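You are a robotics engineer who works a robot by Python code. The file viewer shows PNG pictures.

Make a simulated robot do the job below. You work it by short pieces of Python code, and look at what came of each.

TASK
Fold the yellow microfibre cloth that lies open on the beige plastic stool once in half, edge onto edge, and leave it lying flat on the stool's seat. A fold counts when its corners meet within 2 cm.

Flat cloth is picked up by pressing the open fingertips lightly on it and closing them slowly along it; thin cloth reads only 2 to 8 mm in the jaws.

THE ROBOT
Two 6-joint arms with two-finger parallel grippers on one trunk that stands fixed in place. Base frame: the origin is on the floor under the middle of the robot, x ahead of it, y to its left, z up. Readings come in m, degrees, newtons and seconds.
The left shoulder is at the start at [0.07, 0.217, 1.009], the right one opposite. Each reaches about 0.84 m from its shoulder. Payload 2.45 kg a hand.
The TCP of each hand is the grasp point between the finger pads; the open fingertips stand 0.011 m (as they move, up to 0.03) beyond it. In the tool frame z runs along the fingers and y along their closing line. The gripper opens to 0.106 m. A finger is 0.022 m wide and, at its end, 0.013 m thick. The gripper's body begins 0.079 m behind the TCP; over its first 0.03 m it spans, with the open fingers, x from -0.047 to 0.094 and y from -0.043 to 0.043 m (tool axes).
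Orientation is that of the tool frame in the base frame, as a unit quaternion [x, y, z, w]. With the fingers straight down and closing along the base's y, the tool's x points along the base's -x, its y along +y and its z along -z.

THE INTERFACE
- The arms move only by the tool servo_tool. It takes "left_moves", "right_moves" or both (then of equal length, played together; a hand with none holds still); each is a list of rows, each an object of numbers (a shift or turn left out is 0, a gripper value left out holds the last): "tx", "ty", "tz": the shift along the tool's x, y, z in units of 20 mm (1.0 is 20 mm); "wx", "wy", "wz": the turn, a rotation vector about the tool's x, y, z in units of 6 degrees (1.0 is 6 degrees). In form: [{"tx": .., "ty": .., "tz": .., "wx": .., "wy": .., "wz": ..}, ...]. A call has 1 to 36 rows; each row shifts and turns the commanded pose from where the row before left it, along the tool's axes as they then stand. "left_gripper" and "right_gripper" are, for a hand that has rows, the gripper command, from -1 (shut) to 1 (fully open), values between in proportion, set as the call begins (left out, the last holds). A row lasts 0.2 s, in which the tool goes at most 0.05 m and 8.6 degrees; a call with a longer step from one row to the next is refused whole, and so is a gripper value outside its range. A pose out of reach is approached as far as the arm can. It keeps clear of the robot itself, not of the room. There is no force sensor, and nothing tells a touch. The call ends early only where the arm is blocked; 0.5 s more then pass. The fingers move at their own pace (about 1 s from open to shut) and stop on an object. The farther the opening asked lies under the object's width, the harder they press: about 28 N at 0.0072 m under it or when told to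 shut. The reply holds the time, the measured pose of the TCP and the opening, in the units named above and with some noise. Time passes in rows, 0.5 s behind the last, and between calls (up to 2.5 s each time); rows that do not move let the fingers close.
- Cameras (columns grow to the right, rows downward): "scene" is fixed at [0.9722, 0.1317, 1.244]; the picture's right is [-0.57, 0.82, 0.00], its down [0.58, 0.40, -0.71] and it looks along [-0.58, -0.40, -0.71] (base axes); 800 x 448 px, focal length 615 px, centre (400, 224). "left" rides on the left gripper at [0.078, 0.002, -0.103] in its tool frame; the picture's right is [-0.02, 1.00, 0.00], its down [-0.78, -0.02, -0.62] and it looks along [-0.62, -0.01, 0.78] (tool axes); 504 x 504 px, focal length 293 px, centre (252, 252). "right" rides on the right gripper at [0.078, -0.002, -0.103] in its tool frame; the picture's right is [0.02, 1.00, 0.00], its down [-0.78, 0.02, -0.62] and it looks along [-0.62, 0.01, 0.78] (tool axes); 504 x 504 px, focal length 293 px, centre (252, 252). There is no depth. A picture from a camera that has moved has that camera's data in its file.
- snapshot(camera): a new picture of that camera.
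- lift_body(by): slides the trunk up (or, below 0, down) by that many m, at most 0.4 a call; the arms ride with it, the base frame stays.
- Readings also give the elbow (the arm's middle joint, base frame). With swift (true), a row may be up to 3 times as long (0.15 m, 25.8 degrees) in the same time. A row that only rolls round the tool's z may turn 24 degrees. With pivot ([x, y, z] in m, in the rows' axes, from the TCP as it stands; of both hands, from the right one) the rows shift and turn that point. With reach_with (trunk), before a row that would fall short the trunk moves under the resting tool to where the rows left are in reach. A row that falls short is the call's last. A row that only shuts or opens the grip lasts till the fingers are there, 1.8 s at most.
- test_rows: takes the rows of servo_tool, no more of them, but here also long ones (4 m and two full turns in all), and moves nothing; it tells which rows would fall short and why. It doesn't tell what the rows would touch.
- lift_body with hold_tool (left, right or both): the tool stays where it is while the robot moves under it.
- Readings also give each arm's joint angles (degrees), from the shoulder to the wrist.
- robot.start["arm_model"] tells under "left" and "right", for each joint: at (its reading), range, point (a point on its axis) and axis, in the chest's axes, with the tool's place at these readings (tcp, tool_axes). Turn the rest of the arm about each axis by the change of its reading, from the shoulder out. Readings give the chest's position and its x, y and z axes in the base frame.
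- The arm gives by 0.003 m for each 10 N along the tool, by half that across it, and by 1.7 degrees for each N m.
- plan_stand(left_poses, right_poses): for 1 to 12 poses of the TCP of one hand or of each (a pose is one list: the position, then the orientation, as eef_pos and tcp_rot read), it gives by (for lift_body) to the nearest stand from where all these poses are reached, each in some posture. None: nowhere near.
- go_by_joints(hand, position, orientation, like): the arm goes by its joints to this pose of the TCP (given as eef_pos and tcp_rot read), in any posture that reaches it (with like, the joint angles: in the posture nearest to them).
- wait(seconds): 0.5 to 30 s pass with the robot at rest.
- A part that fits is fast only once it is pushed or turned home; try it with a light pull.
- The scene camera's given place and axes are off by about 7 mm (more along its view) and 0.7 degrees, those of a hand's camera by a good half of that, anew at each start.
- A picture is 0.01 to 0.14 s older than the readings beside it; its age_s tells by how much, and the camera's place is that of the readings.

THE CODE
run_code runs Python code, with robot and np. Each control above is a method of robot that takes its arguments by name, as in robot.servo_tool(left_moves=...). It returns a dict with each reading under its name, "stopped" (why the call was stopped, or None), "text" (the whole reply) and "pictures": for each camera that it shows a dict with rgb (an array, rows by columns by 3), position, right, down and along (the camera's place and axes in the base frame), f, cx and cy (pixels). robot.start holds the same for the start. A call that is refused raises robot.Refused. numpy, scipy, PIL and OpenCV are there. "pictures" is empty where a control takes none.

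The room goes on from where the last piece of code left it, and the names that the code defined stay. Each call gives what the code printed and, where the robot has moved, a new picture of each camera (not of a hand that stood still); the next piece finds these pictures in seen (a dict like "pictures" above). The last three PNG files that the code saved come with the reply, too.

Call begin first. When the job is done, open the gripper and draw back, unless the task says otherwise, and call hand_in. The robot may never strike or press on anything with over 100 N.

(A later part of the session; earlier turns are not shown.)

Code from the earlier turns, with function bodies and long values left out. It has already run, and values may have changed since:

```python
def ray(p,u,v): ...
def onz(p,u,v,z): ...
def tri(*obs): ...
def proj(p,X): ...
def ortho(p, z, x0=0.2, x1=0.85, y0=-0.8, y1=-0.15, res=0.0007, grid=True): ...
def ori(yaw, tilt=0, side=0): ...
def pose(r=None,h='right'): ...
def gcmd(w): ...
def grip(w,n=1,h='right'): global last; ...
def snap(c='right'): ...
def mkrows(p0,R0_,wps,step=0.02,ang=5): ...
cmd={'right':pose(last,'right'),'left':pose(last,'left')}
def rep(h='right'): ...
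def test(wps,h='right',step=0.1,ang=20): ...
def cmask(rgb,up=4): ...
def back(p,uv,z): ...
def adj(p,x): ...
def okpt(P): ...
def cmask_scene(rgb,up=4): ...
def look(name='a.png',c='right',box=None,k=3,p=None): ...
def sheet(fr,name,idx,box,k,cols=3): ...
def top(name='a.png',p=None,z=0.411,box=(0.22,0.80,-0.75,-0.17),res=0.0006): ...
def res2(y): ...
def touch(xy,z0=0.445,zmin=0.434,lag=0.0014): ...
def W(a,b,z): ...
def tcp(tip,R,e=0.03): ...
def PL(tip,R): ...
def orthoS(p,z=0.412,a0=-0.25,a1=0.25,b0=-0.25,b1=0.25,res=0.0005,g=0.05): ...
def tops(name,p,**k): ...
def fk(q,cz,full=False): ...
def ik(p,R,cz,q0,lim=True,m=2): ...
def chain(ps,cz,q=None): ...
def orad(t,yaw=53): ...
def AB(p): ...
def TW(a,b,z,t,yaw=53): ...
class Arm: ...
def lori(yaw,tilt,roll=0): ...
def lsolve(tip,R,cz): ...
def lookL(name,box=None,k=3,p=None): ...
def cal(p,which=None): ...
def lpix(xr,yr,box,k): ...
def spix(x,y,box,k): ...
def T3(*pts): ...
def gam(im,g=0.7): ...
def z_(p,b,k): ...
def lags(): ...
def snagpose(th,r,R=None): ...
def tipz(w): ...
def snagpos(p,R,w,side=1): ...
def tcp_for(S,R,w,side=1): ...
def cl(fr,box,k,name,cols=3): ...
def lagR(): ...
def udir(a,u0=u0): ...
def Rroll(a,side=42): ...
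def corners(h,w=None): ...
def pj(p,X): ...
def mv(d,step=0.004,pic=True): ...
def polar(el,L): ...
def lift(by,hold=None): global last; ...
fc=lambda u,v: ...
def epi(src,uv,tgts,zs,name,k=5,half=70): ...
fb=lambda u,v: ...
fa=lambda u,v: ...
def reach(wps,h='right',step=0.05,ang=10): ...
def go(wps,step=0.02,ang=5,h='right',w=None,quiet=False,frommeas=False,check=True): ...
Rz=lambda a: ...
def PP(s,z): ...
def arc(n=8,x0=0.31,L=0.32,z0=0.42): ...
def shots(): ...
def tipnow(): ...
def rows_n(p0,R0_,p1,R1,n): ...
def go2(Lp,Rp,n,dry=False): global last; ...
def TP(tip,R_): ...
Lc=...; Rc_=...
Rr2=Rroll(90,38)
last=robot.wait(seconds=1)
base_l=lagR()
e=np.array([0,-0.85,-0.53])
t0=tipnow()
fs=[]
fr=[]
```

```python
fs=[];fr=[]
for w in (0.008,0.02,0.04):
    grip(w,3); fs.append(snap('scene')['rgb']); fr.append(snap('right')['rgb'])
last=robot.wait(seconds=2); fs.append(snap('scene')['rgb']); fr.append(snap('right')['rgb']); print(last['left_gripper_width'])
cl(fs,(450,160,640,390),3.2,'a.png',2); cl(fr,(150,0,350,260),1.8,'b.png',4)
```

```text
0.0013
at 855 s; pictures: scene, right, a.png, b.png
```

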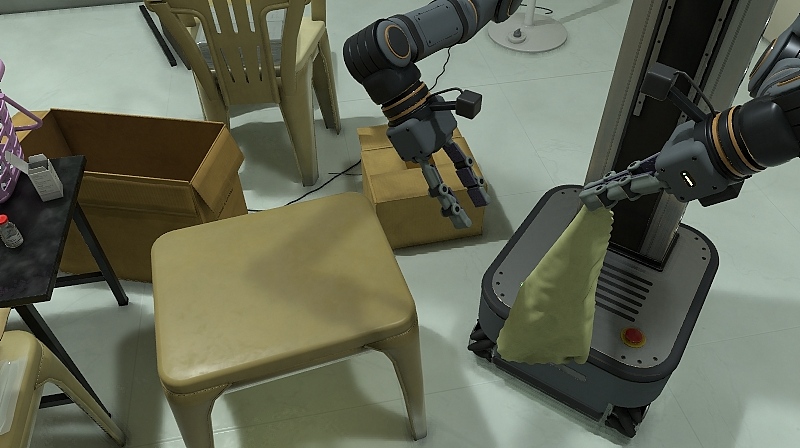

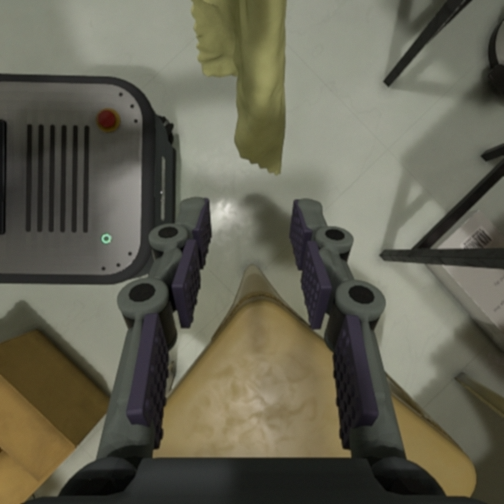

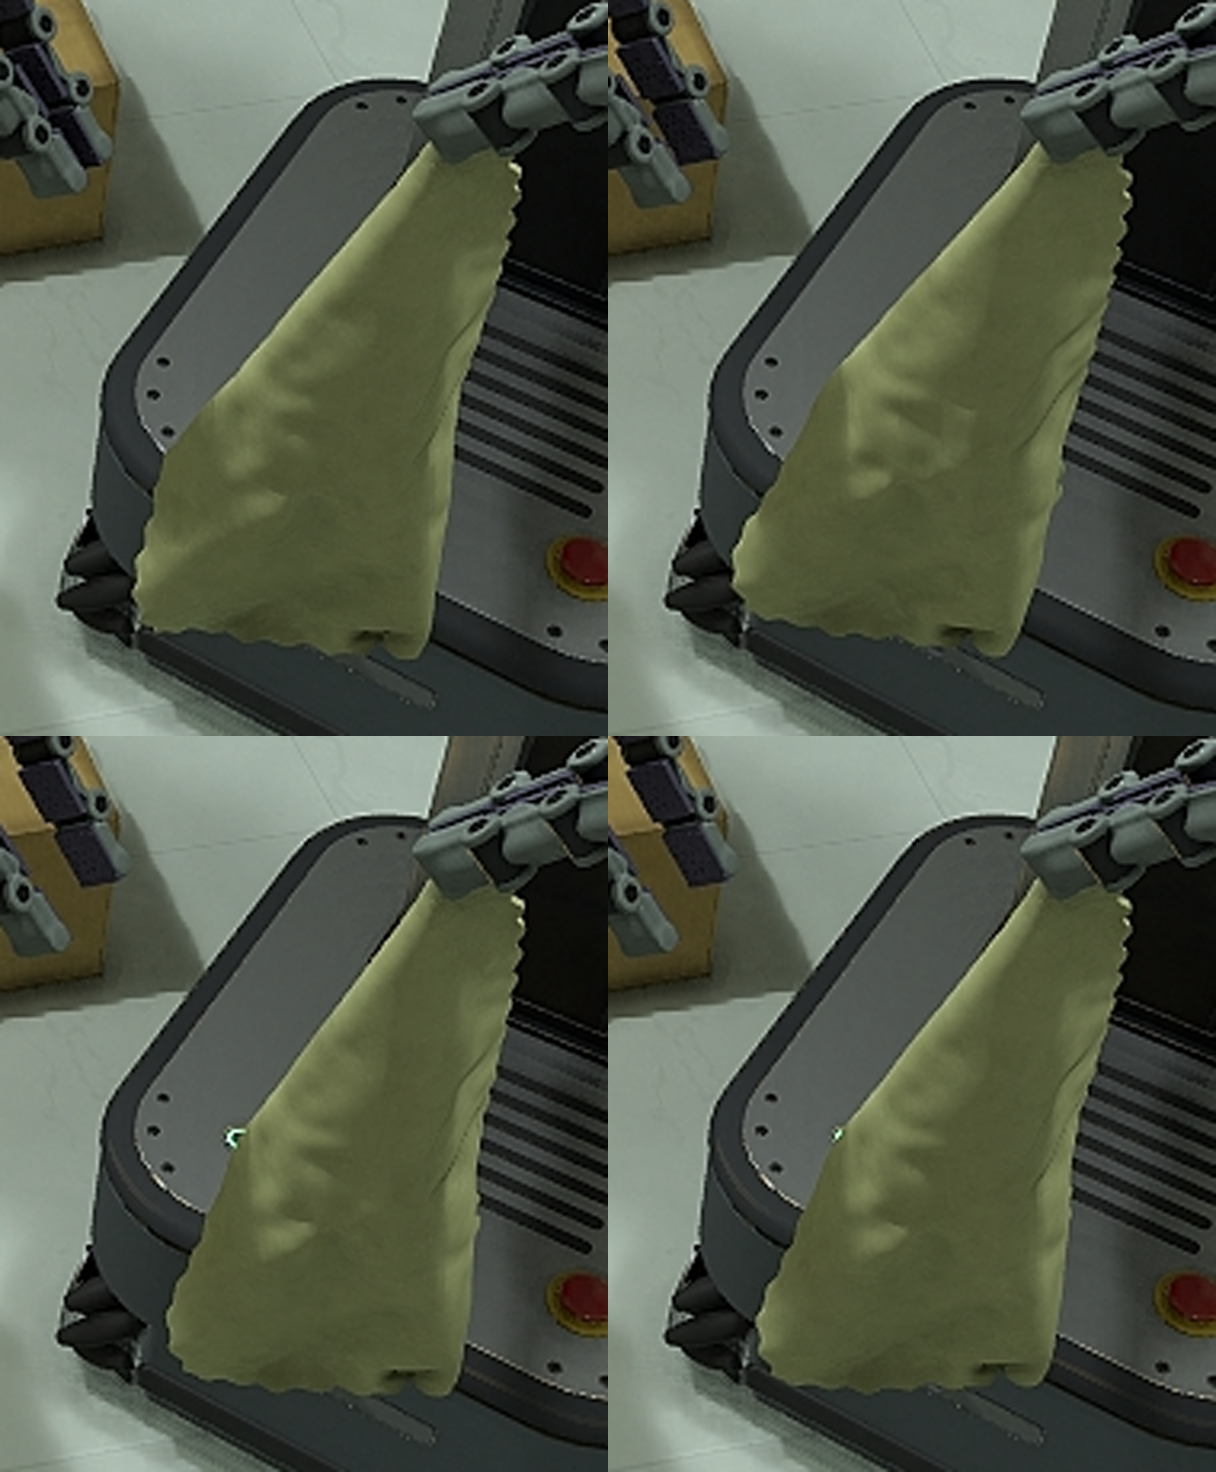

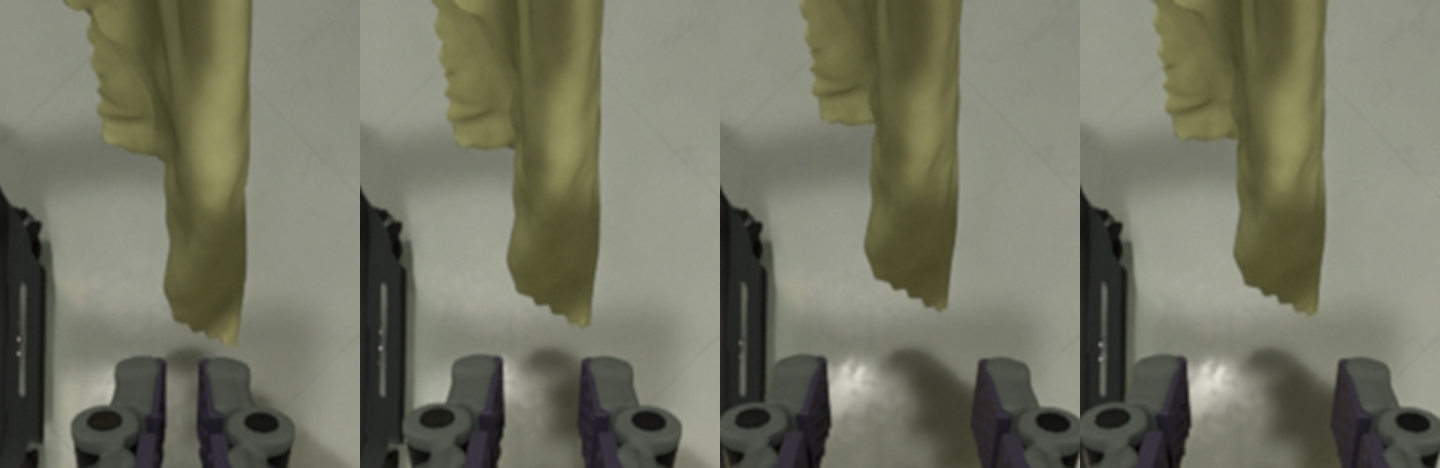

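```python
Rv=Rz(-30)*Rroll(90,90)
wp=[TP((0.37,-0.15,0.69),Rz(-10)*Rroll(90,60)),TP((0.355,-0.10,0.675),Rv)]
print(reach(wp,step=0.02,ang=5))
go(wp,step=0.02,ang=5,w=0.09)
pr=look('a.png','right',(110,0,420,400),3); pl_=look('b.png','left',(150,130,400,430),4)
```

```text
every row is in reach
right pos [ 0.3378 -0.1271  0.6747] err [-2.2    -1.1192 -0.3   ] rot err [ 0.2 -0.3 -0.1] w 0.0903 J [-27.9, 16.7, 0.0, 87.8, 123.0, -65.0, 56.3] elb [-0.0368, -0.2991, 0.861] chest 1.1254 stop None
at 860 s; pictures: scene, right, a.png, b.png
```

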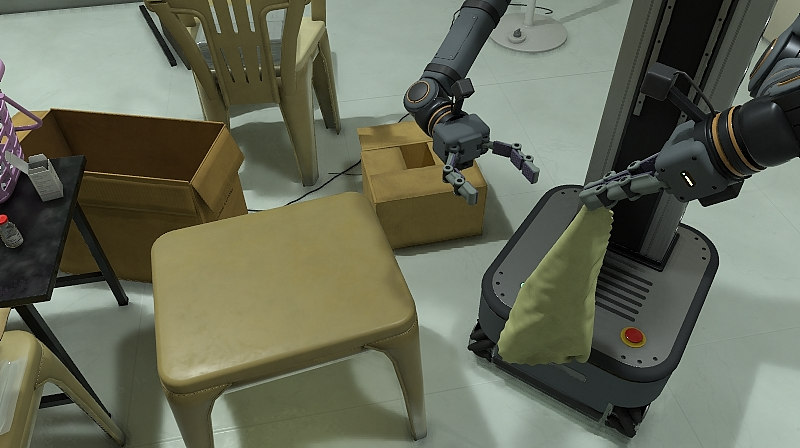

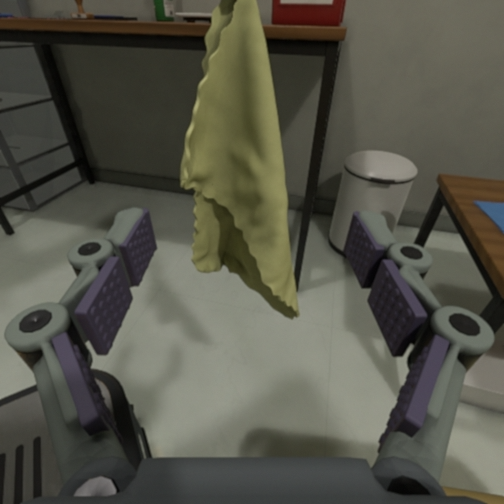

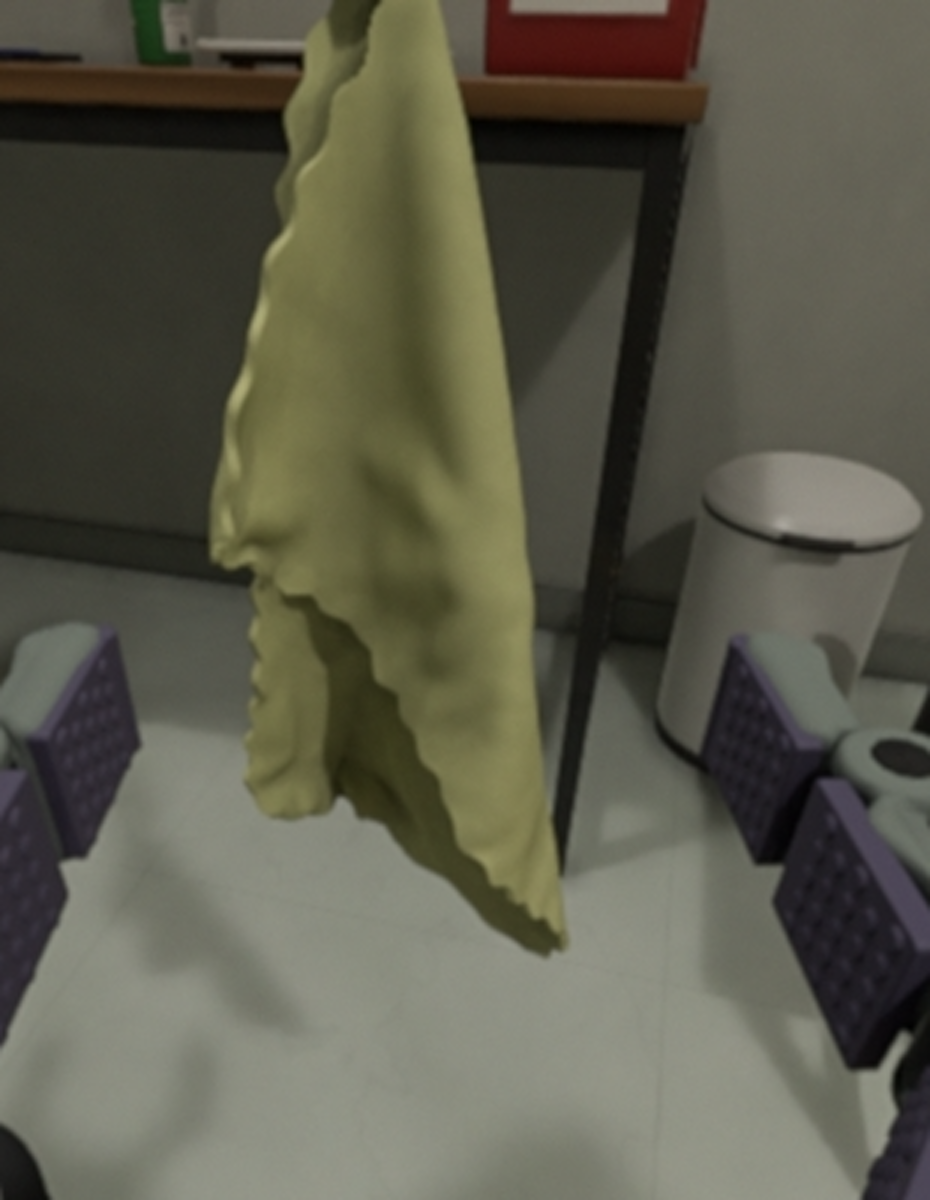

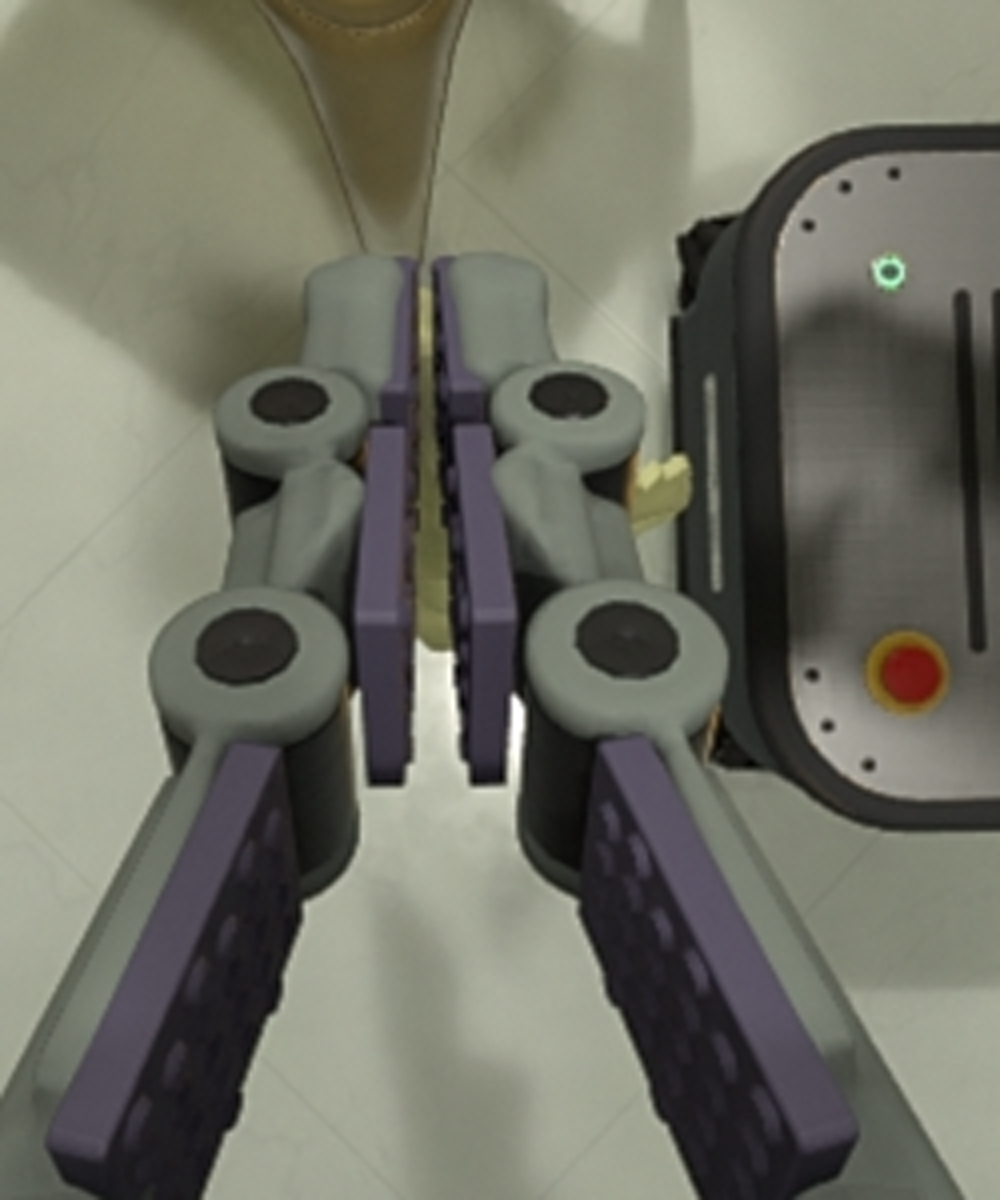

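```python
for yw,tp in [(-25,(0.46,0.075,0.77)),(-25,(0.47,0.085,0.76)),(-30,(0.47,0.08,0.75))]:
    wp=[TP((0.435,0.06,0.765),lori(-75,42,-180)),TP(tp,lori(yw,42,-180))]
    s=reach(wp,h='left',step=0.008,ang=3); print(s[:200])
    if 'every' in s: break
Rv=Rz(-25)*Rroll(90,90)
go([TP((0.37,-0.10,0.70),Rv)],step=0.015)
go(wp,h='left',step=0.006,ang=2.2)
last=robot.wait(seconds=10)
pr=look('a.png','right',(110,0,420,400),3); ps=look('b.png','scene',(520,180,760,448),4)
```

```text
left hand would fall short: row 15, 16, 17, 18, 19, 20, 21, 22, 23 (row 15: the arm would meet the robot's body; short by 0.001 m and 3.0 degrees; the last pose is in reach with the trunk moved by 0.3
left hand would fall short: row 16, 17, 18, 19, 20, 21, 22, 23 (row 16: the arm would meet the robot's body; short by 0.002 m and 3.0 degrees; the last pose is in reach with the trunk moved by 0.25 m;
left hand would fall short: row 16, 17, 18, 19, 20, 21 (row 16: the arm would meet the robot's body; short by 0.002 m and 3.0 degrees; the last pose is in reach with the trunk moved by 0.25 m; with re
right pos [ 0.3549 -0.1279  0.6993] err [-2.4215 -0.7108 -0.7   ] rot err [-0.1 -0.1  0. ] w 0.0903 J [-24.7, 19.3, 0.0, 90.5, 120.1, -67.2, 63.3] elb [-0.0189, -0.3139, 0.8592] chest 1.1254 stop None
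left pos [0.4418 0.0842 0.7796] err [-10.8155  -5.837    7.3057] rot err [  0.1   0.3 -18.8] w 0.001 J [-11.1, -10.0, 0.0, 126.4, 22.5, -88.2, 131.7] elb [0.0451, 0.1653, 0.8348] chest 1.1254 stop None
Traceback (most recent call last):
  File "code135", line 7, in <module>
    go(wp,h='left',step=0.006,ang=2.2)
    ~~^^^^^^^^^^^^^^^^^^^^^^^^^^^^^^^^
  File "code99", line 15, in go
    cmd[h]=pose(last,h); raise RuntimeError('short %.3f '%e+last['text'])
                         ^^^^^^^^^^^^^^^^^^^^^^^^^^^^^^^^^^^^^^^^^^^^^^^^
RuntimeError: short 0.014 clock: 867.1
left_eef_pos: [0.4418, 0.0842, 0.7796]
left_tcp_rot: [0.851, -0.386, 0.324, 0.148]
left_gripper_width: 0.001
left_joint angles: [-11.1, -10.0, 0.0, 126.4, 22.5, -88.2, 131.7]
left_elbow: [0.0451, 0.1653, 0.8348]
right_eef_pos: [0.3548, -0.1278, 0.699]
right_tcp_rot: [0.596, 0.381, 0.597, -0.379]
right_gripper_width: 0.0903
right_joint angles: [-24.6, 19.3, 0.0, 90.3, 120.1, -67.3, 63.3]
right_elbow: [-0.0218, -0.3161, 0.8584]
left joints allow a turn about the tool's z of: [300.0, 0.0]
trunk travel left (down, up): [-0.598, 0.342]
chest position: [0.0013, -0.0002, 1.1254]
chest axes: [[1.0, 0.0, -0.0013], [0.0, 1.0, 0.0006], [0.0013, -0.0006, 1.0]]
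at 867 s; pictures: scene, right, left
```

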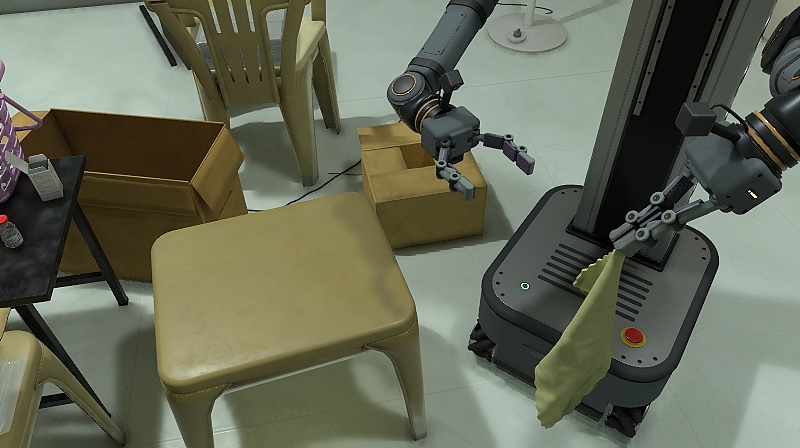

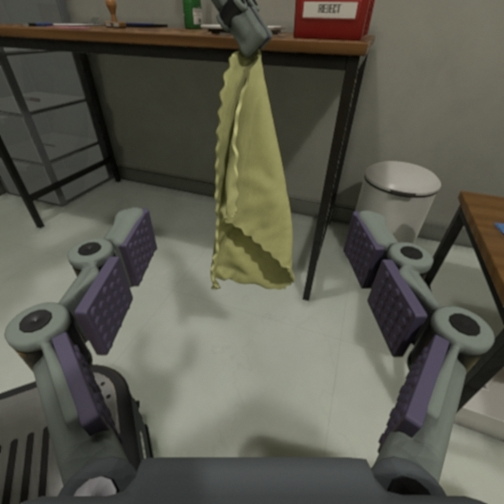

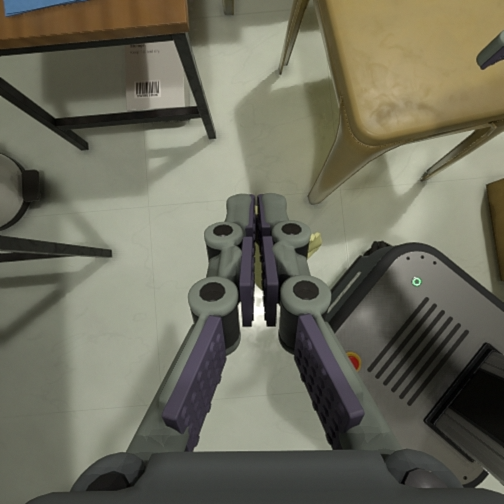

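```python
r=robot.wait(seconds=15)
rep('left');rep('right')
ps=snap('scene');pl=snap('left');pr=snap('right')
from PIL import Image
for nm,p in [('s',ps),('l',pl),('r',pr)]:
    im=Image.fromarray(p['rgb']); im=im.resize((im.width*2,im.height*2),Image.LANCZOS); im.save(f'/tmp/{nm}.png')
```

```text
left pos [0.4418 0.0842 0.7796] err [0. 0. 0.] rot err [0. 0. 0.] w 0.001 J [-11.1, -10.0, 0.0, 126.4, 22.5, -88.2, 131.7] elb [0.0451, 0.1653, 0.8348] chest 1.1254 stop None
right pos [ 0.3548 -0.1278  0.699 ] err [-2.5215 -0.6108 -1.    ] rot err [-0.1 -0.2 -0. ] w 0.0903 J [-24.6, 19.3, 0.0, 90.3, 120.1, -67.3, 63.3] elb [-0.0218, -0.3161, 0.8584] chest 1.1254 stop None
at 885 s; pictures: scene, s.png, l.png, r.png
```

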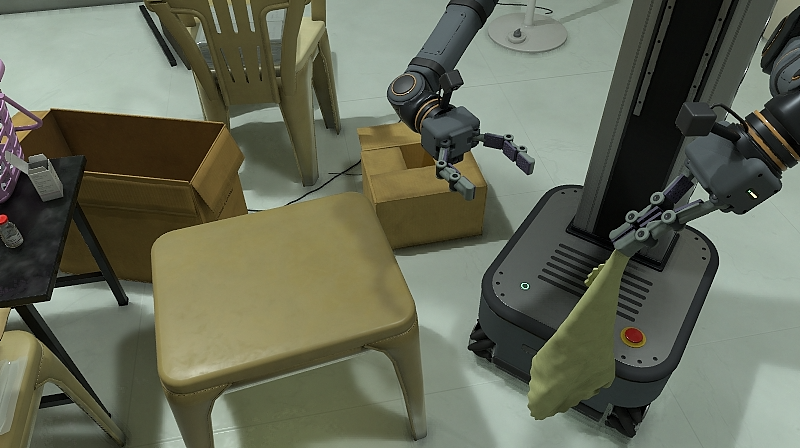

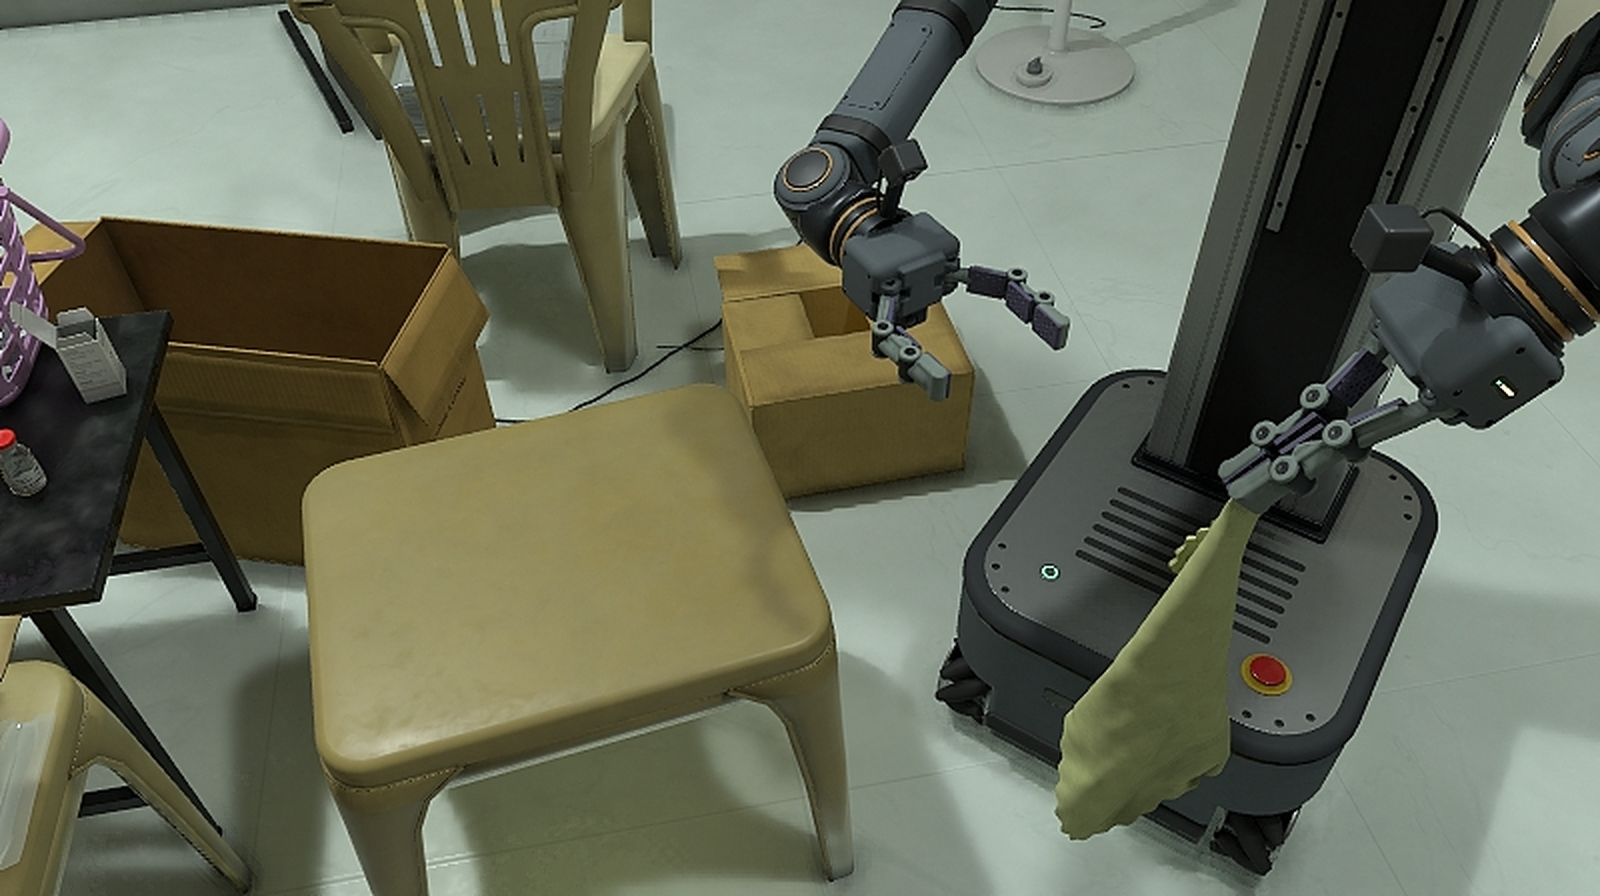

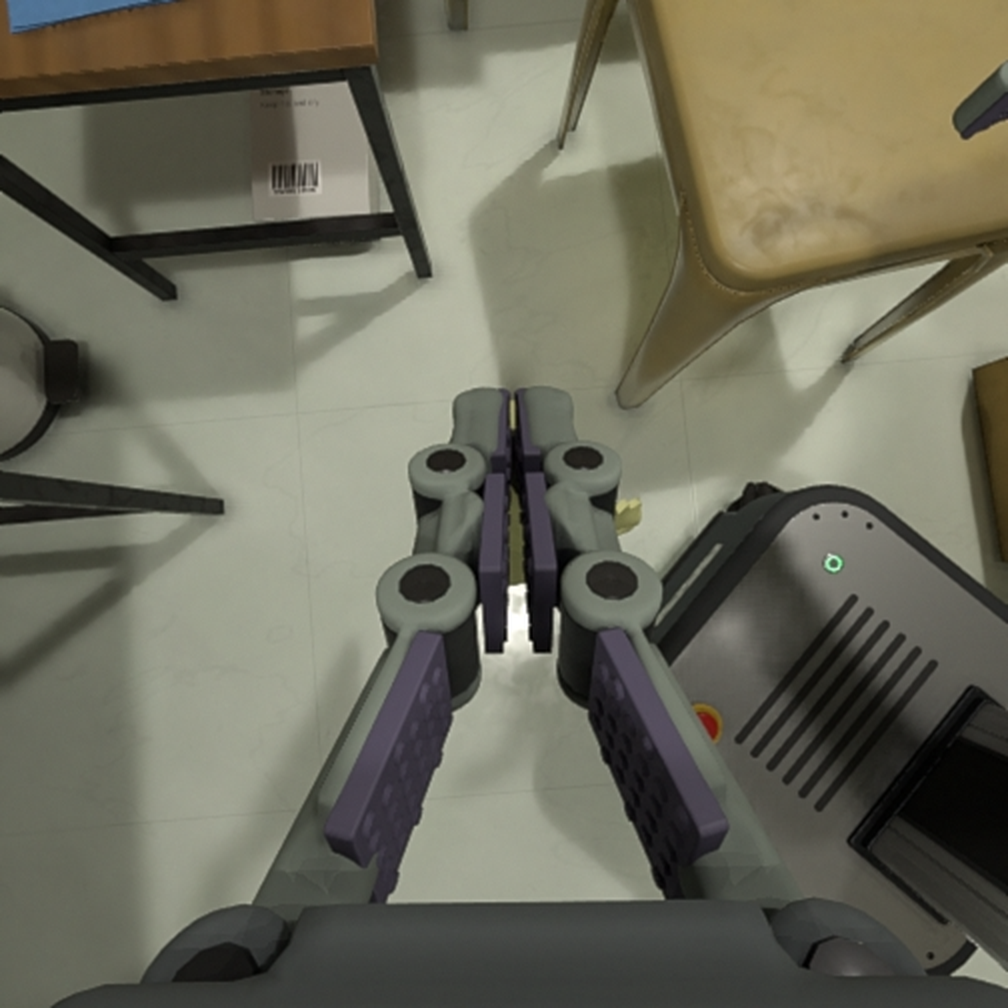

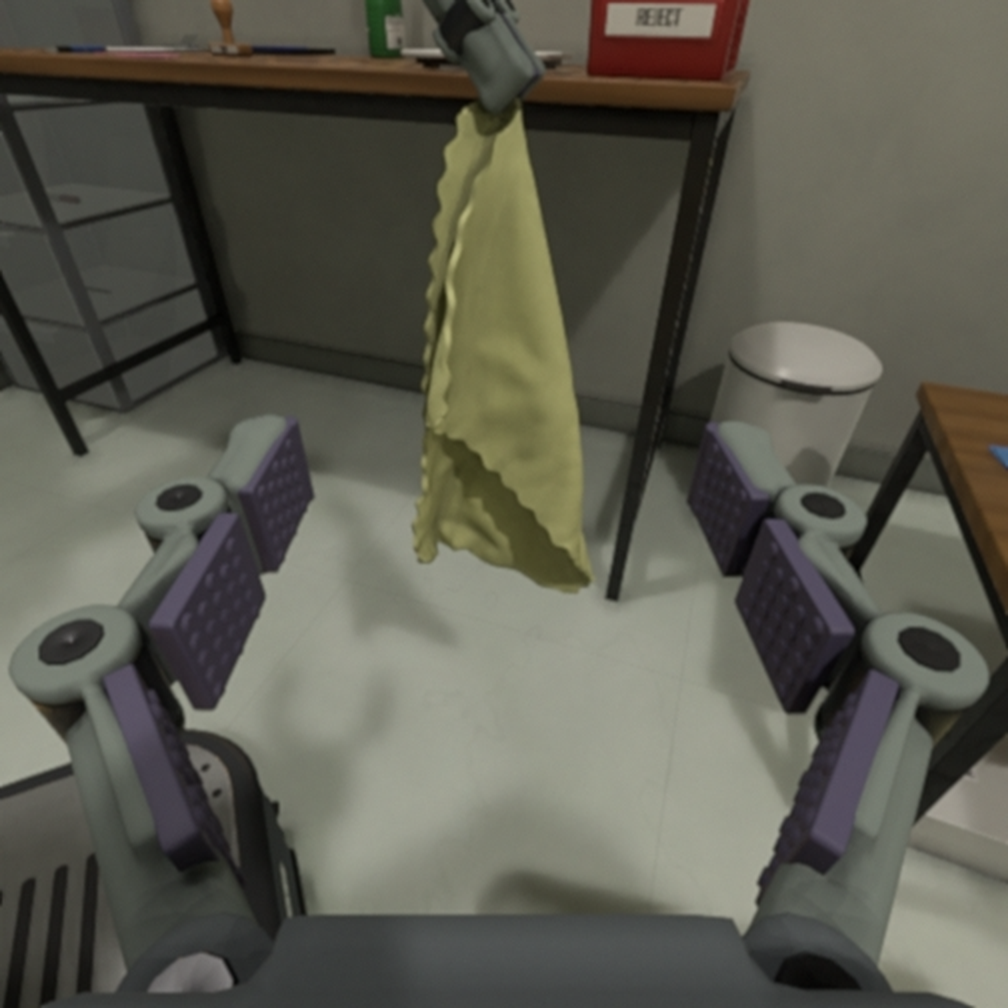

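```python
pA=pr
p0,R0=cmd['right']
print(p0,R0.as_quat())
go([(p0+R0.apply([0,0.05,0.03]),R0)],quiet=True)
pB=snap('right')
go([(p0+R0.apply([0,-0.05,0.03]),R0)],quiet=True)
pC=snap('right')
ps=snap('scene')
def crop(p,box,k):
    return Image.fromarray(p['rgb']).crop(box).resize(((box[2]-box[0])*k,(box[3]-box[1])*k),Image.LANCZOS)
from PIL import ImageDraw
def gridcrop(p,box,k,st=20):
    im=crop(p,box,k); d=ImageDraw.Draw(im)
    for u in range((box[0]//st+1)*st,box[2],st):
        x=(u-box[0])*k; d.line([(x,0),(x,8)],fill=(255,0,0)); d.text((x+2,8),str(u),fill=(255,0,0))
    for v in range((box[1]//st+1)*st,box[3],st):
        y=(v-box[1])*k; d.line([(0,y),(8,y)],fill=(255,0,0)); d.text((10,y-5),str(v),fill=(255,0,0))
    return im
def row(ims,name):
    Wd=sum(i.width for i in ims); H=max(i.height for i in ims)
    o=Image.new('RGB',(Wd,H)); x=0
    for i in ims: o.paste(i,(x,0)); x+=i.width
    o.save('/tmp/'+name)
row([gridcrop(pB,(120,10,280,330),3),gridcrop(pA,(180,10,340,330),3),gridcrop(pC,(240,10,400,330),3)],'a.png')
```

```text
[ 0.3573 -0.1272  0.7   ] [ 0.5964  0.3799  0.5964 -0.3799]
at 888 s; pictures: scene, right, a.png
```

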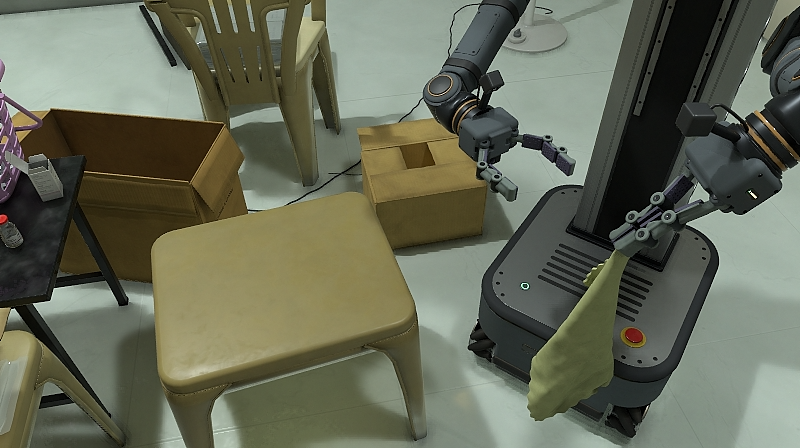

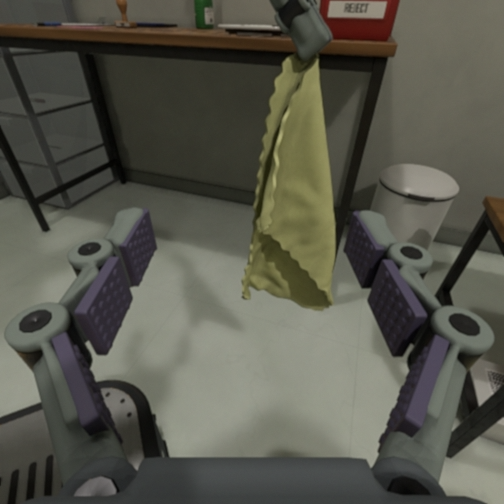

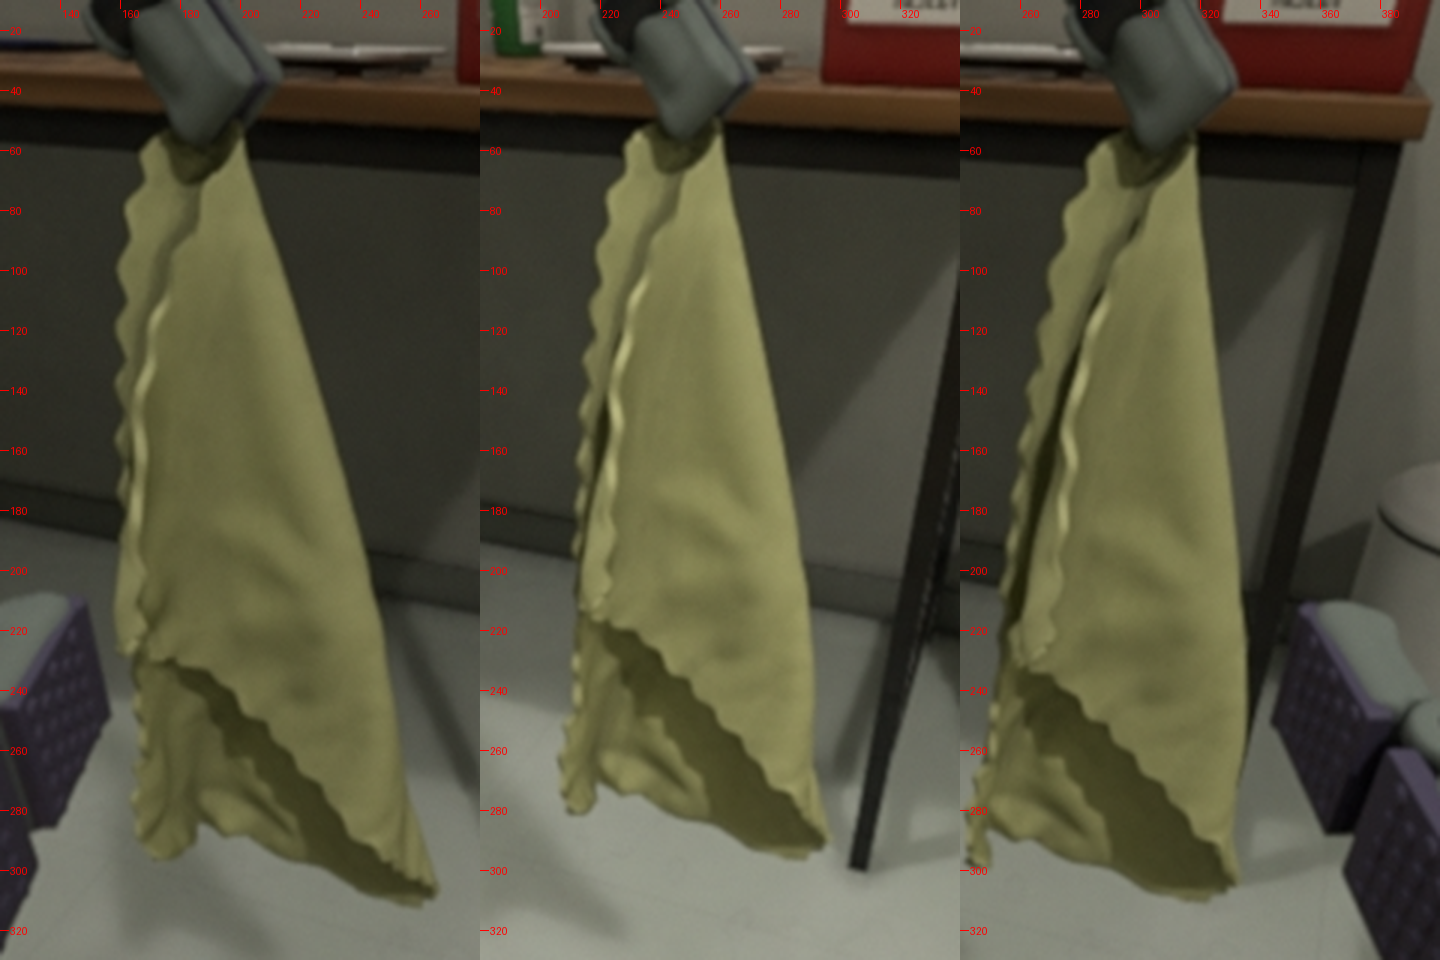

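```python
cA,cB,cC,cS=cal(pA,'right'),cal(pB,'right'),cal(pC,'right'),cal(ps,'scene')
pts={'e1':[(172,113),(232,107),(286,114)],'e2':[(168,137),(226,128),(279,137)],'e3':[(166,160),(226,148),(277,160)],'e4':[(165,183),(222,168),(274,183)],'K1':[(163,226),(218,212),(263,231)],
'K3':[(172,295),(213,280),(247,298)],'K4':[(264,307),(295,291),(332,305)],'K2?':[(167,60),(228,57),(283,62)],'tipL':[(184,58),(247,56),(303,60)],
'l2':[(161,80),(222,76),(275,80)],'l3':[(159,100),(218,94),(270,99)],'l4':[(158,119),(216,112),(266,118)],'l5':[(158,138),(214,130),(263,139)]}
for k,(b,a,c) in pts.items():
    print(k,tri((cB,*b),(cA,*a),(cC,*c)))
print(tri((cB,163,226),(cC,263,231),(cS,586,285)))
row([gridcrop(ps,(500,220,680,440),4)],'a.png')
```

```text
e1 (array([0.4253, 0.0633, 0.7106]), [np.float64(0.0010031035513833305), np.float64(0.0009521760512021405), np.float64(9.63307407905803e-05)])
e2 (array([0.4183, 0.0607, 0.6931]), [np.float64(0.00043366952868325546), np.float64(0.0006473635176649908), np.float64(0.0002569449067973922)])
e3 (array([0.4123, 0.0498, 0.6779]), [np.float64(0.00038374344248860096), np.float64(0.0008039293388266905), np.float64(0.00046665752273718924)])
e4 (array([0.4065, 0.0435, 0.6609]), [np.float64(0.00047130785255151465), np.float64(0.0009685271987587889), np.float64(0.0005439194493668509)])
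K1 (array([0.3977, 0.0412, 0.6166]), [np.float64(0.0023530292253931794), np.float64(0.0009485232305477572), np.float64(0.002709281552873062)])
K3 (array([0.395 , 0.0688, 0.4971]), [np.float64(0.001959603498222196), np.float64(0.0005060944414300401), np.float64(0.0022393412604794958)])
K4 (array([0.5102, 0.0348, 0.4599]), [np.float64(0.0009191875787968806), np.float64(0.0011171232125502199), np.float64(0.001262152079917712)])
K2? (array([0.4313, 0.0846, 0.746 ]), [np.float64(0.0008008683321489634), np.float64(0.00015601602978670105), np.float64(0.000955553741099912)])
tipL (array([0.4429, 0.072 , 0.7481]), [np.float64(0.0011560630078685972), np.float64(0.0012604909863679636), np.float64(0.0009686809854291582)])
l2 (array([0.4239, 0.0828, 0.7326]), [np.float64(0.0005339850597174715), np.float64(0.0007274487774776558), np.float64(0.00020735327779075944)])
l3 (array([0.4193, 0.0819, 0.7183]), [np.float64(0.00014527962896370542), np.float64(0.0007257964351645225), np.float64(0.0005808542235990631)])
l4 (array([0.4158, 0.0807, 0.7034]), [np.float64(0.00026121998262122715), np.float64(0.0009786135120527755), np.float64(0.0007316606563877091)])
l5 (array([0.4125, 0.0789, 0.6872]), [np.float64(0.0009037675138980036), np.float64(0.0007091238302365833), np.float64(0.0003156813735575834)])
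(array([0.399 , 0.0409, 0.6149]), [np.float64(0.004057643211149923), np.float64(0.002242985316770959), np.float64(0.004216654869234357)])
at 888 s; pictures: a.png
```

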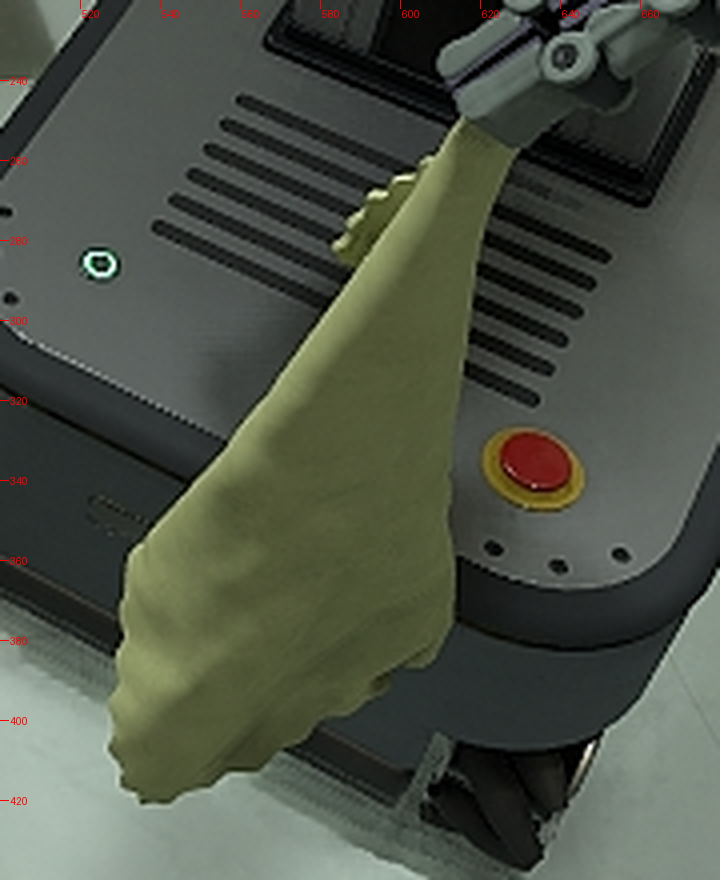

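```python
pL,RL=cmd['left']; print(pL,RL.as_matrix().round(2))
for ang,y in [(40,0.10),(40,0.11),(45,0.11),(45,0.12),(55,0.14)]:
    print(ang,y,reach([(np.array([0.46,y,0.78]),RL),(np.array([0.46,y,0.78]),Rz(ang)*RL)],'left')[:200])
pR,RR=cmd['right']
for hd,y in [(65,0.06),(65,0.075),(75,0.075),(75,0.09),(85,0.09),(85,0.10)]:
    print(hd,y,reach([(np.array([0.44,-0.05,0.70]),Rz(hd-90)*Rroll(90,90)),(np.array([0.46,y,0.70]),Rz(hd-90)*Rroll(90,90))],'right')[:200])
print(robot.start['arm_model']['right'])
```

```text
[0.4418 0.0842 0.7796] [[ 0.49 -0.75  0.44]
 [-0.56 -0.66 -0.5 ]
 [ 0.67  0.   -0.75]]
40 0.1 left hand would fall short: row 3, 4, 5 (row 3: the arm would meet the robot's body; short by 0.0 m and 11.0 degrees; no clear posture reaches the last pose from here; it does with the tool turned by 
40 0.11 left hand would fall short: row 3, 4, 5 (row 3: the arm would meet the robot's body; short by 0.001 m and 7.0 degrees; no clear posture reaches the last pose from here; it does with the tool turned by
45 0.11 left hand would fall short: row 3, 4, 5, 6 (row 3: the arm would meet the robot's body; short by 0.001 m and 4.0 degrees; no clear posture reaches the last pose from here; it does with the tool turned
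45 0.12 left hand would fall short: row 4, 5, 6 (row 4: the arm would meet the robot's body; short by 0.0 m and 9.0 degrees; no clear posture reaches the last pose from here; it does with the tool turned by [
55 0.14 left hand would fall short: row 6, 7, 8 (row 6: the arm would meet the robot's body; short by 0.0 m and 11.0 degrees; no clear posture reaches the last pose from here; it does with the tool turned by 
65 0.06 right hand would fall short: row 6, 7, 8, 9, 10, 11, 12, 13, 14, 15, 16, 17 (row 6: joint 5 at its end (1 is at the shoulder); short by 0.003 m and 3.0 degrees; no clear posture reaches the last pose 
65 0.075 right hand would fall short: row 6, 7, 8, 9, 10, 11, 12, 13, 14, 15, 16, 17 (row 6: joint 5 at its end (1 is at the shoulder); short by 0.003 m and 3.0 degrees; no clear posture reaches the last pose 
75 0.075 right hand would fall short: row 7, 8, 9, 10, 11, 12, 13, 14, 15, 16, 17 (row 7: joint 5 at its end (1 is at the shoulder); short by 0.011 m and 12.0 degrees; no clear posture reaches the last pose fr
75 0.09 right hand would fall short: row 7, 8, 9, 10, 11, 12, 13, 14, 15, 16, 17 (row 7: joint 5 at its end (1 is at the shoulder); short by 0.011 m and 12.0 degrees; no clear posture reaches the last pose fr
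85 0.09 right hand would fall short: row 7, 8, 9, 10, 11, 12, 13, 14, 15, 16, 17, 18 (row 7: joint 5 at its end (1 is at the shoulder); short by 0.006 m and 7.0 degrees; no clear posture reaches the last pose
85 0.1 right hand would fall short: row 7, 8, 9, 10, 11, 12, 13, 14, 15, 16, 17, 18, 19 (row 7: joint 5 at its end (1 is at the shoulder); short by 0.006 m and 7.0 degrees; no clear posture reaches the last 
{'at': [-37.7, 66.88, 0.0, 127.15, 49.7, -72.53, 35.58], 'range': [[-66.0, 170.0], [-23.0, 147.0], [0.0, 0.0], [2.0, 144.0], [-164.0, 164.0], [-115.0, 55.0], [-172.0, 172.0]], 'point': [[0.0683, -0.1467, 0.0007], [0.0683, -0.2158, 0.0007], [0.047, -0.2979, -0.027], [0.0205, -0.4895, -0.1096], [0.1091, -0.454, -0.1587], [0.2792, -0.3323, -0.2243], [0.2793, -0.3323, -0.2793]], 'axis': [[0.0, -1.0, 0.0009], [-0.7922, 0.0006, 0.6102], [0.0, 0.0, 0.0], [0.5612, -0.392, 0.729], [0.7762, 0.5551, -0.299], [0.5821, -0.8131, 0.0018], [0.0021, -0.0007, -1.0]], 'slides': [False, False, False, False, False, False, False], 'tcp': [0.2797, -0.3325, -0.4413], 'tool_axes': [[-1.0, -0.0004, -0.0021], [-0.0004, 1.0, -0.0007], [0.0021, -0.0007, -1.0]]}
at 888 s; pictures: scene
```

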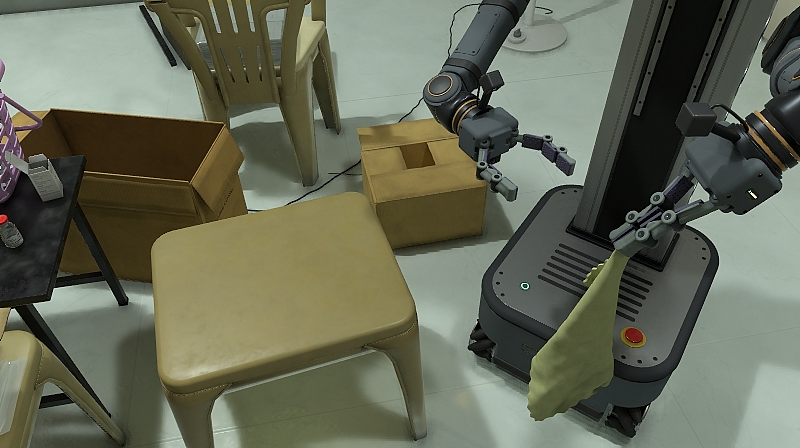

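```python
from scipy.spatial.transform import Rotation as Rot
from scipy.optimize import least_squares
AM=robot.start['arm_model']
print([k for k in last.keys()])
def FK(h,q,cz):
    m=AM[h]; T=np.eye(4); 
    pts_=[]
    for i in range(7):
        ax=np.array(m['axis'][i]); 
        if np.linalg.norm(ax)<1e-6: pts_.append((T@np.r_[m['point'][i],1])[:3]); continue
        Ri=Rot.from_rotvec(ax/np.linalg.norm(ax)*np.radians(q[i]-m['at'][i])).as_matrix(); pt=np.array(m['point'][i])
        pts_.append((T@np.r_[pt,1])[:3])
        Ti=np.eye(4); Ti[:3,:3]=Ri; Ti[:3,3]=pt-Ri@pt; T=T@Ti
    off=np.array([CH[0],CH[1],cz])
    p=(T@np.r_[m['tcp'],1])[:3]+off
    Rm=T[:3,:3]@np.array(m['tool_axes']).T
    return p,Rm,[x+off for x in pts_]
for k in last.keys():
    if 'chest' in k or 'joint' in k: print(k,last[k])
```

```text
['stopped', 'text', 'clock', 'left_eef_pos', 'left_tcp_rot', 'left_gripper_width', 'left_joint angles', 'left_elbow', 'right_eef_pos', 'right_tcp_rot', 'right_gripper_width', 'right_joint angles', 'right_elbow', "right joints allow a turn about the tool's z of", 'trunk travel left (down, up)', 'chest position', 'chest axes', 'pictures']
left_joint angles [-11.0, -10.0, 0.0, 126.4, 22.6, -88.2, 131.7]
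right_joint angles [-30.0, 11.7, 0.0, 95.8, 112.5, -66.1, 63.0]
right joints allow a turn about the tool's z of [110.0, -230.0]
chest position [0.0011, 0.0001, 1.1254]
chest axes [[1.0, 0.0, -0.0012], [0.0, 1.0, 0.0004], [0.0012, -0.0004, 1.0]]
at 888 s; pictures: none, as the robot has not moved
```

```python
CH=last['chest position']
for h in ['left','right']:
    p,Rm,P=FK(h,last[h+'_joint angles'],CH[2]); print(p,last[h+'_eef_pos'],np.degrees((Rot.from_matrix(Rm).inv()*cmd[h][1]).magnitude()),P[3],P[5], AM[h]['range'])
idx=[0,1,3,4,5,6]
def IK(h,p,R,cz,q0=None):
    q0=np.array(last[h+'_joint angles'] if q0 is None else q0,float)
    def f(x):
        q=np.zeros(7); q[idx]=x; pp,Rm,_=FK(h,q,cz)
        return np.r_[(pp-p)*10,(Rot.from_matrix(Rm)*R.inv()).as_rotvec()]
    s=least_squares(f,q0[idx],x_scale=30); q=np.zeros(7); q[idx]=s.x
    return q,np.linalg.norm(s.fun),FK(h,q,cz)[2]
for cz in [1.125]:
  for x in [0.5,0.56,0.62]:
    for z in [0.80,0.88]:
        for y in [0.10,0.13]:
            q,e,P=IK('left',np.array([x,y,z]),Rz(40)*RL,cz)
            q2,e2,P2=IK('right',np.array([x,y-0.04,z-0.08]),Rz(65-90)*Rroll(90,90),cz)
            print(cz,x,y,z,'L',q.round(0),round(e,3),P[3].round(2),'R',q2.round(0),round(e2,3),P2[3].round(2))
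```

```text
[0.4419 0.0855 0.7807] [0.442, 0.0843, 0.7796] 0.3200849660645759 [0.043  0.1657 0.8324] [0.3463 0.1949 0.942 ] [[-66.0, 170.0], [-23.0, 147.0], [0.0, 0.0], [2.0, 144.0], [-164.0, 164.0], [-115.0, 55.0], [-172.0, 172.0]]
[ 0.3238 -0.0792  0.6996] [0.3245, -0.0799, 0.6979] 0.43243662991848997 [-0.0502 -0.2763  0.8589] [ 0.232  -0.2758  0.7002] [[-66.0, 170.0], [-23.0, 147.0], [0.0, 0.0], [2.0, 144.0], [-164.0, 164.0], [-115.0, 55.0], [-172.0, 172.0]]
1.125 0.5 0.1 0.8 L [-11. -42.   0. 124. -21. -69. 147.] 0.0 [0.06 0.02 0.9 ] R [ 19. -24.   0.  11. 170. -94. 135.] 0.638 [ 0.19 -0.09  0.88]
1.125 0.5 0.13 0.8 L [ -9. -29.   0. 125. -13. -74. 155.] 0.0 [0.06 0.07 0.86] R [ 19. -26.   0.  11. 168. -91. 133.] 0.691 [ 0.19 -0.09  0.88]
1.125 0.5 0.1 0.88 L [ -5. -59.   0. 130. -34. -75. 136.] 0.0 [ 0.09 -0.04  0.97] R [  24.  -27.    0.   11.  170. -103.  133.] 0.364 [ 0.21 -0.08  0.9 ]
1.125 0.5 0.13 0.88 L [ -1. -39.   0. 132. -23. -86. 148.] 0.0 [0.1  0.03 0.89] R [  24.  -29.    0.   11.  168. -100.  130.] 0.423 [ 0.2  -0.07  0.9 ]
1.125 0.56 0.1 0.8 L [  3. -28.   0. 112. -17. -73. 161.] 0.0 [0.11 0.08 0.86] R [ 24. -23.   0.  11. 173. -83. 136.] 0.747 [ 0.21 -0.1   0.89]
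1.125 0.56 0.13 0.8 L [  3. -19.   0. 114. -10. -76. 164.] 0.0 [0.12 0.12 0.85] R [ 24. -25.   0.  11. 171. -81. 134.] 0.798 [ 0.21 -0.09  0.89]
1.125 0.56 0.1 0.88 L [ 10. -34.   0. 118. -23. -84. 158.] 0.0 [0.14 0.05 0.89] R [ 29. -25.   0.  11. 173. -93. 134.] 0.489 [ 0.22 -0.09  0.9 ]
1.125 0.56 0.13 0.88 L [ 11. -23.   0. 120. -14. -89. 162.] 0.0 [0.15 0.1  0.86] R [ 28. -27.   0.  11. 172. -90. 132.] 0.545 [ 0.22 -0.08  0.91]
1.125 0.62 0.1 0.8 L [ 15. -20.   0.  99. -13. -72. 168.] 0.0 [0.17 0.12 0.86] R [ 29. -23.   0.  11. 175. -72. 137.] 0.874 [ 0.23 -0.1   0.9 ]
1.125 0.62 0.13 0.8 L [ 15. -14.   0. 100.  -7. -74. 169.] 0.0 [0.17 0.15 0.85] R [ 29. -24.   0.  11. 174. -70. 135.] 0.925 [ 0.23 -0.09  0.9 ]
1.125 0.62 0.1 0.88 L [ 21. -23.   0. 104. -16. -84. 167.] 0.0 [0.2  0.1  0.88] R [ 33. -24.   0.  11. 176. -81. 135.] 0.628 [ 0.24 -0.09  0.92]
1.125 0.62 0.13 0.88 L [ 22. -16.   0. 106.  -9. -86. 169.] 0.0 [0.2  0.14 0.87] R [ 33. -26.   0.  11. 175. -78. 133.] 0.681 [ 0.24 -0.08  0.92]
at 888 s; pictures: none, as the robot has not moved
```

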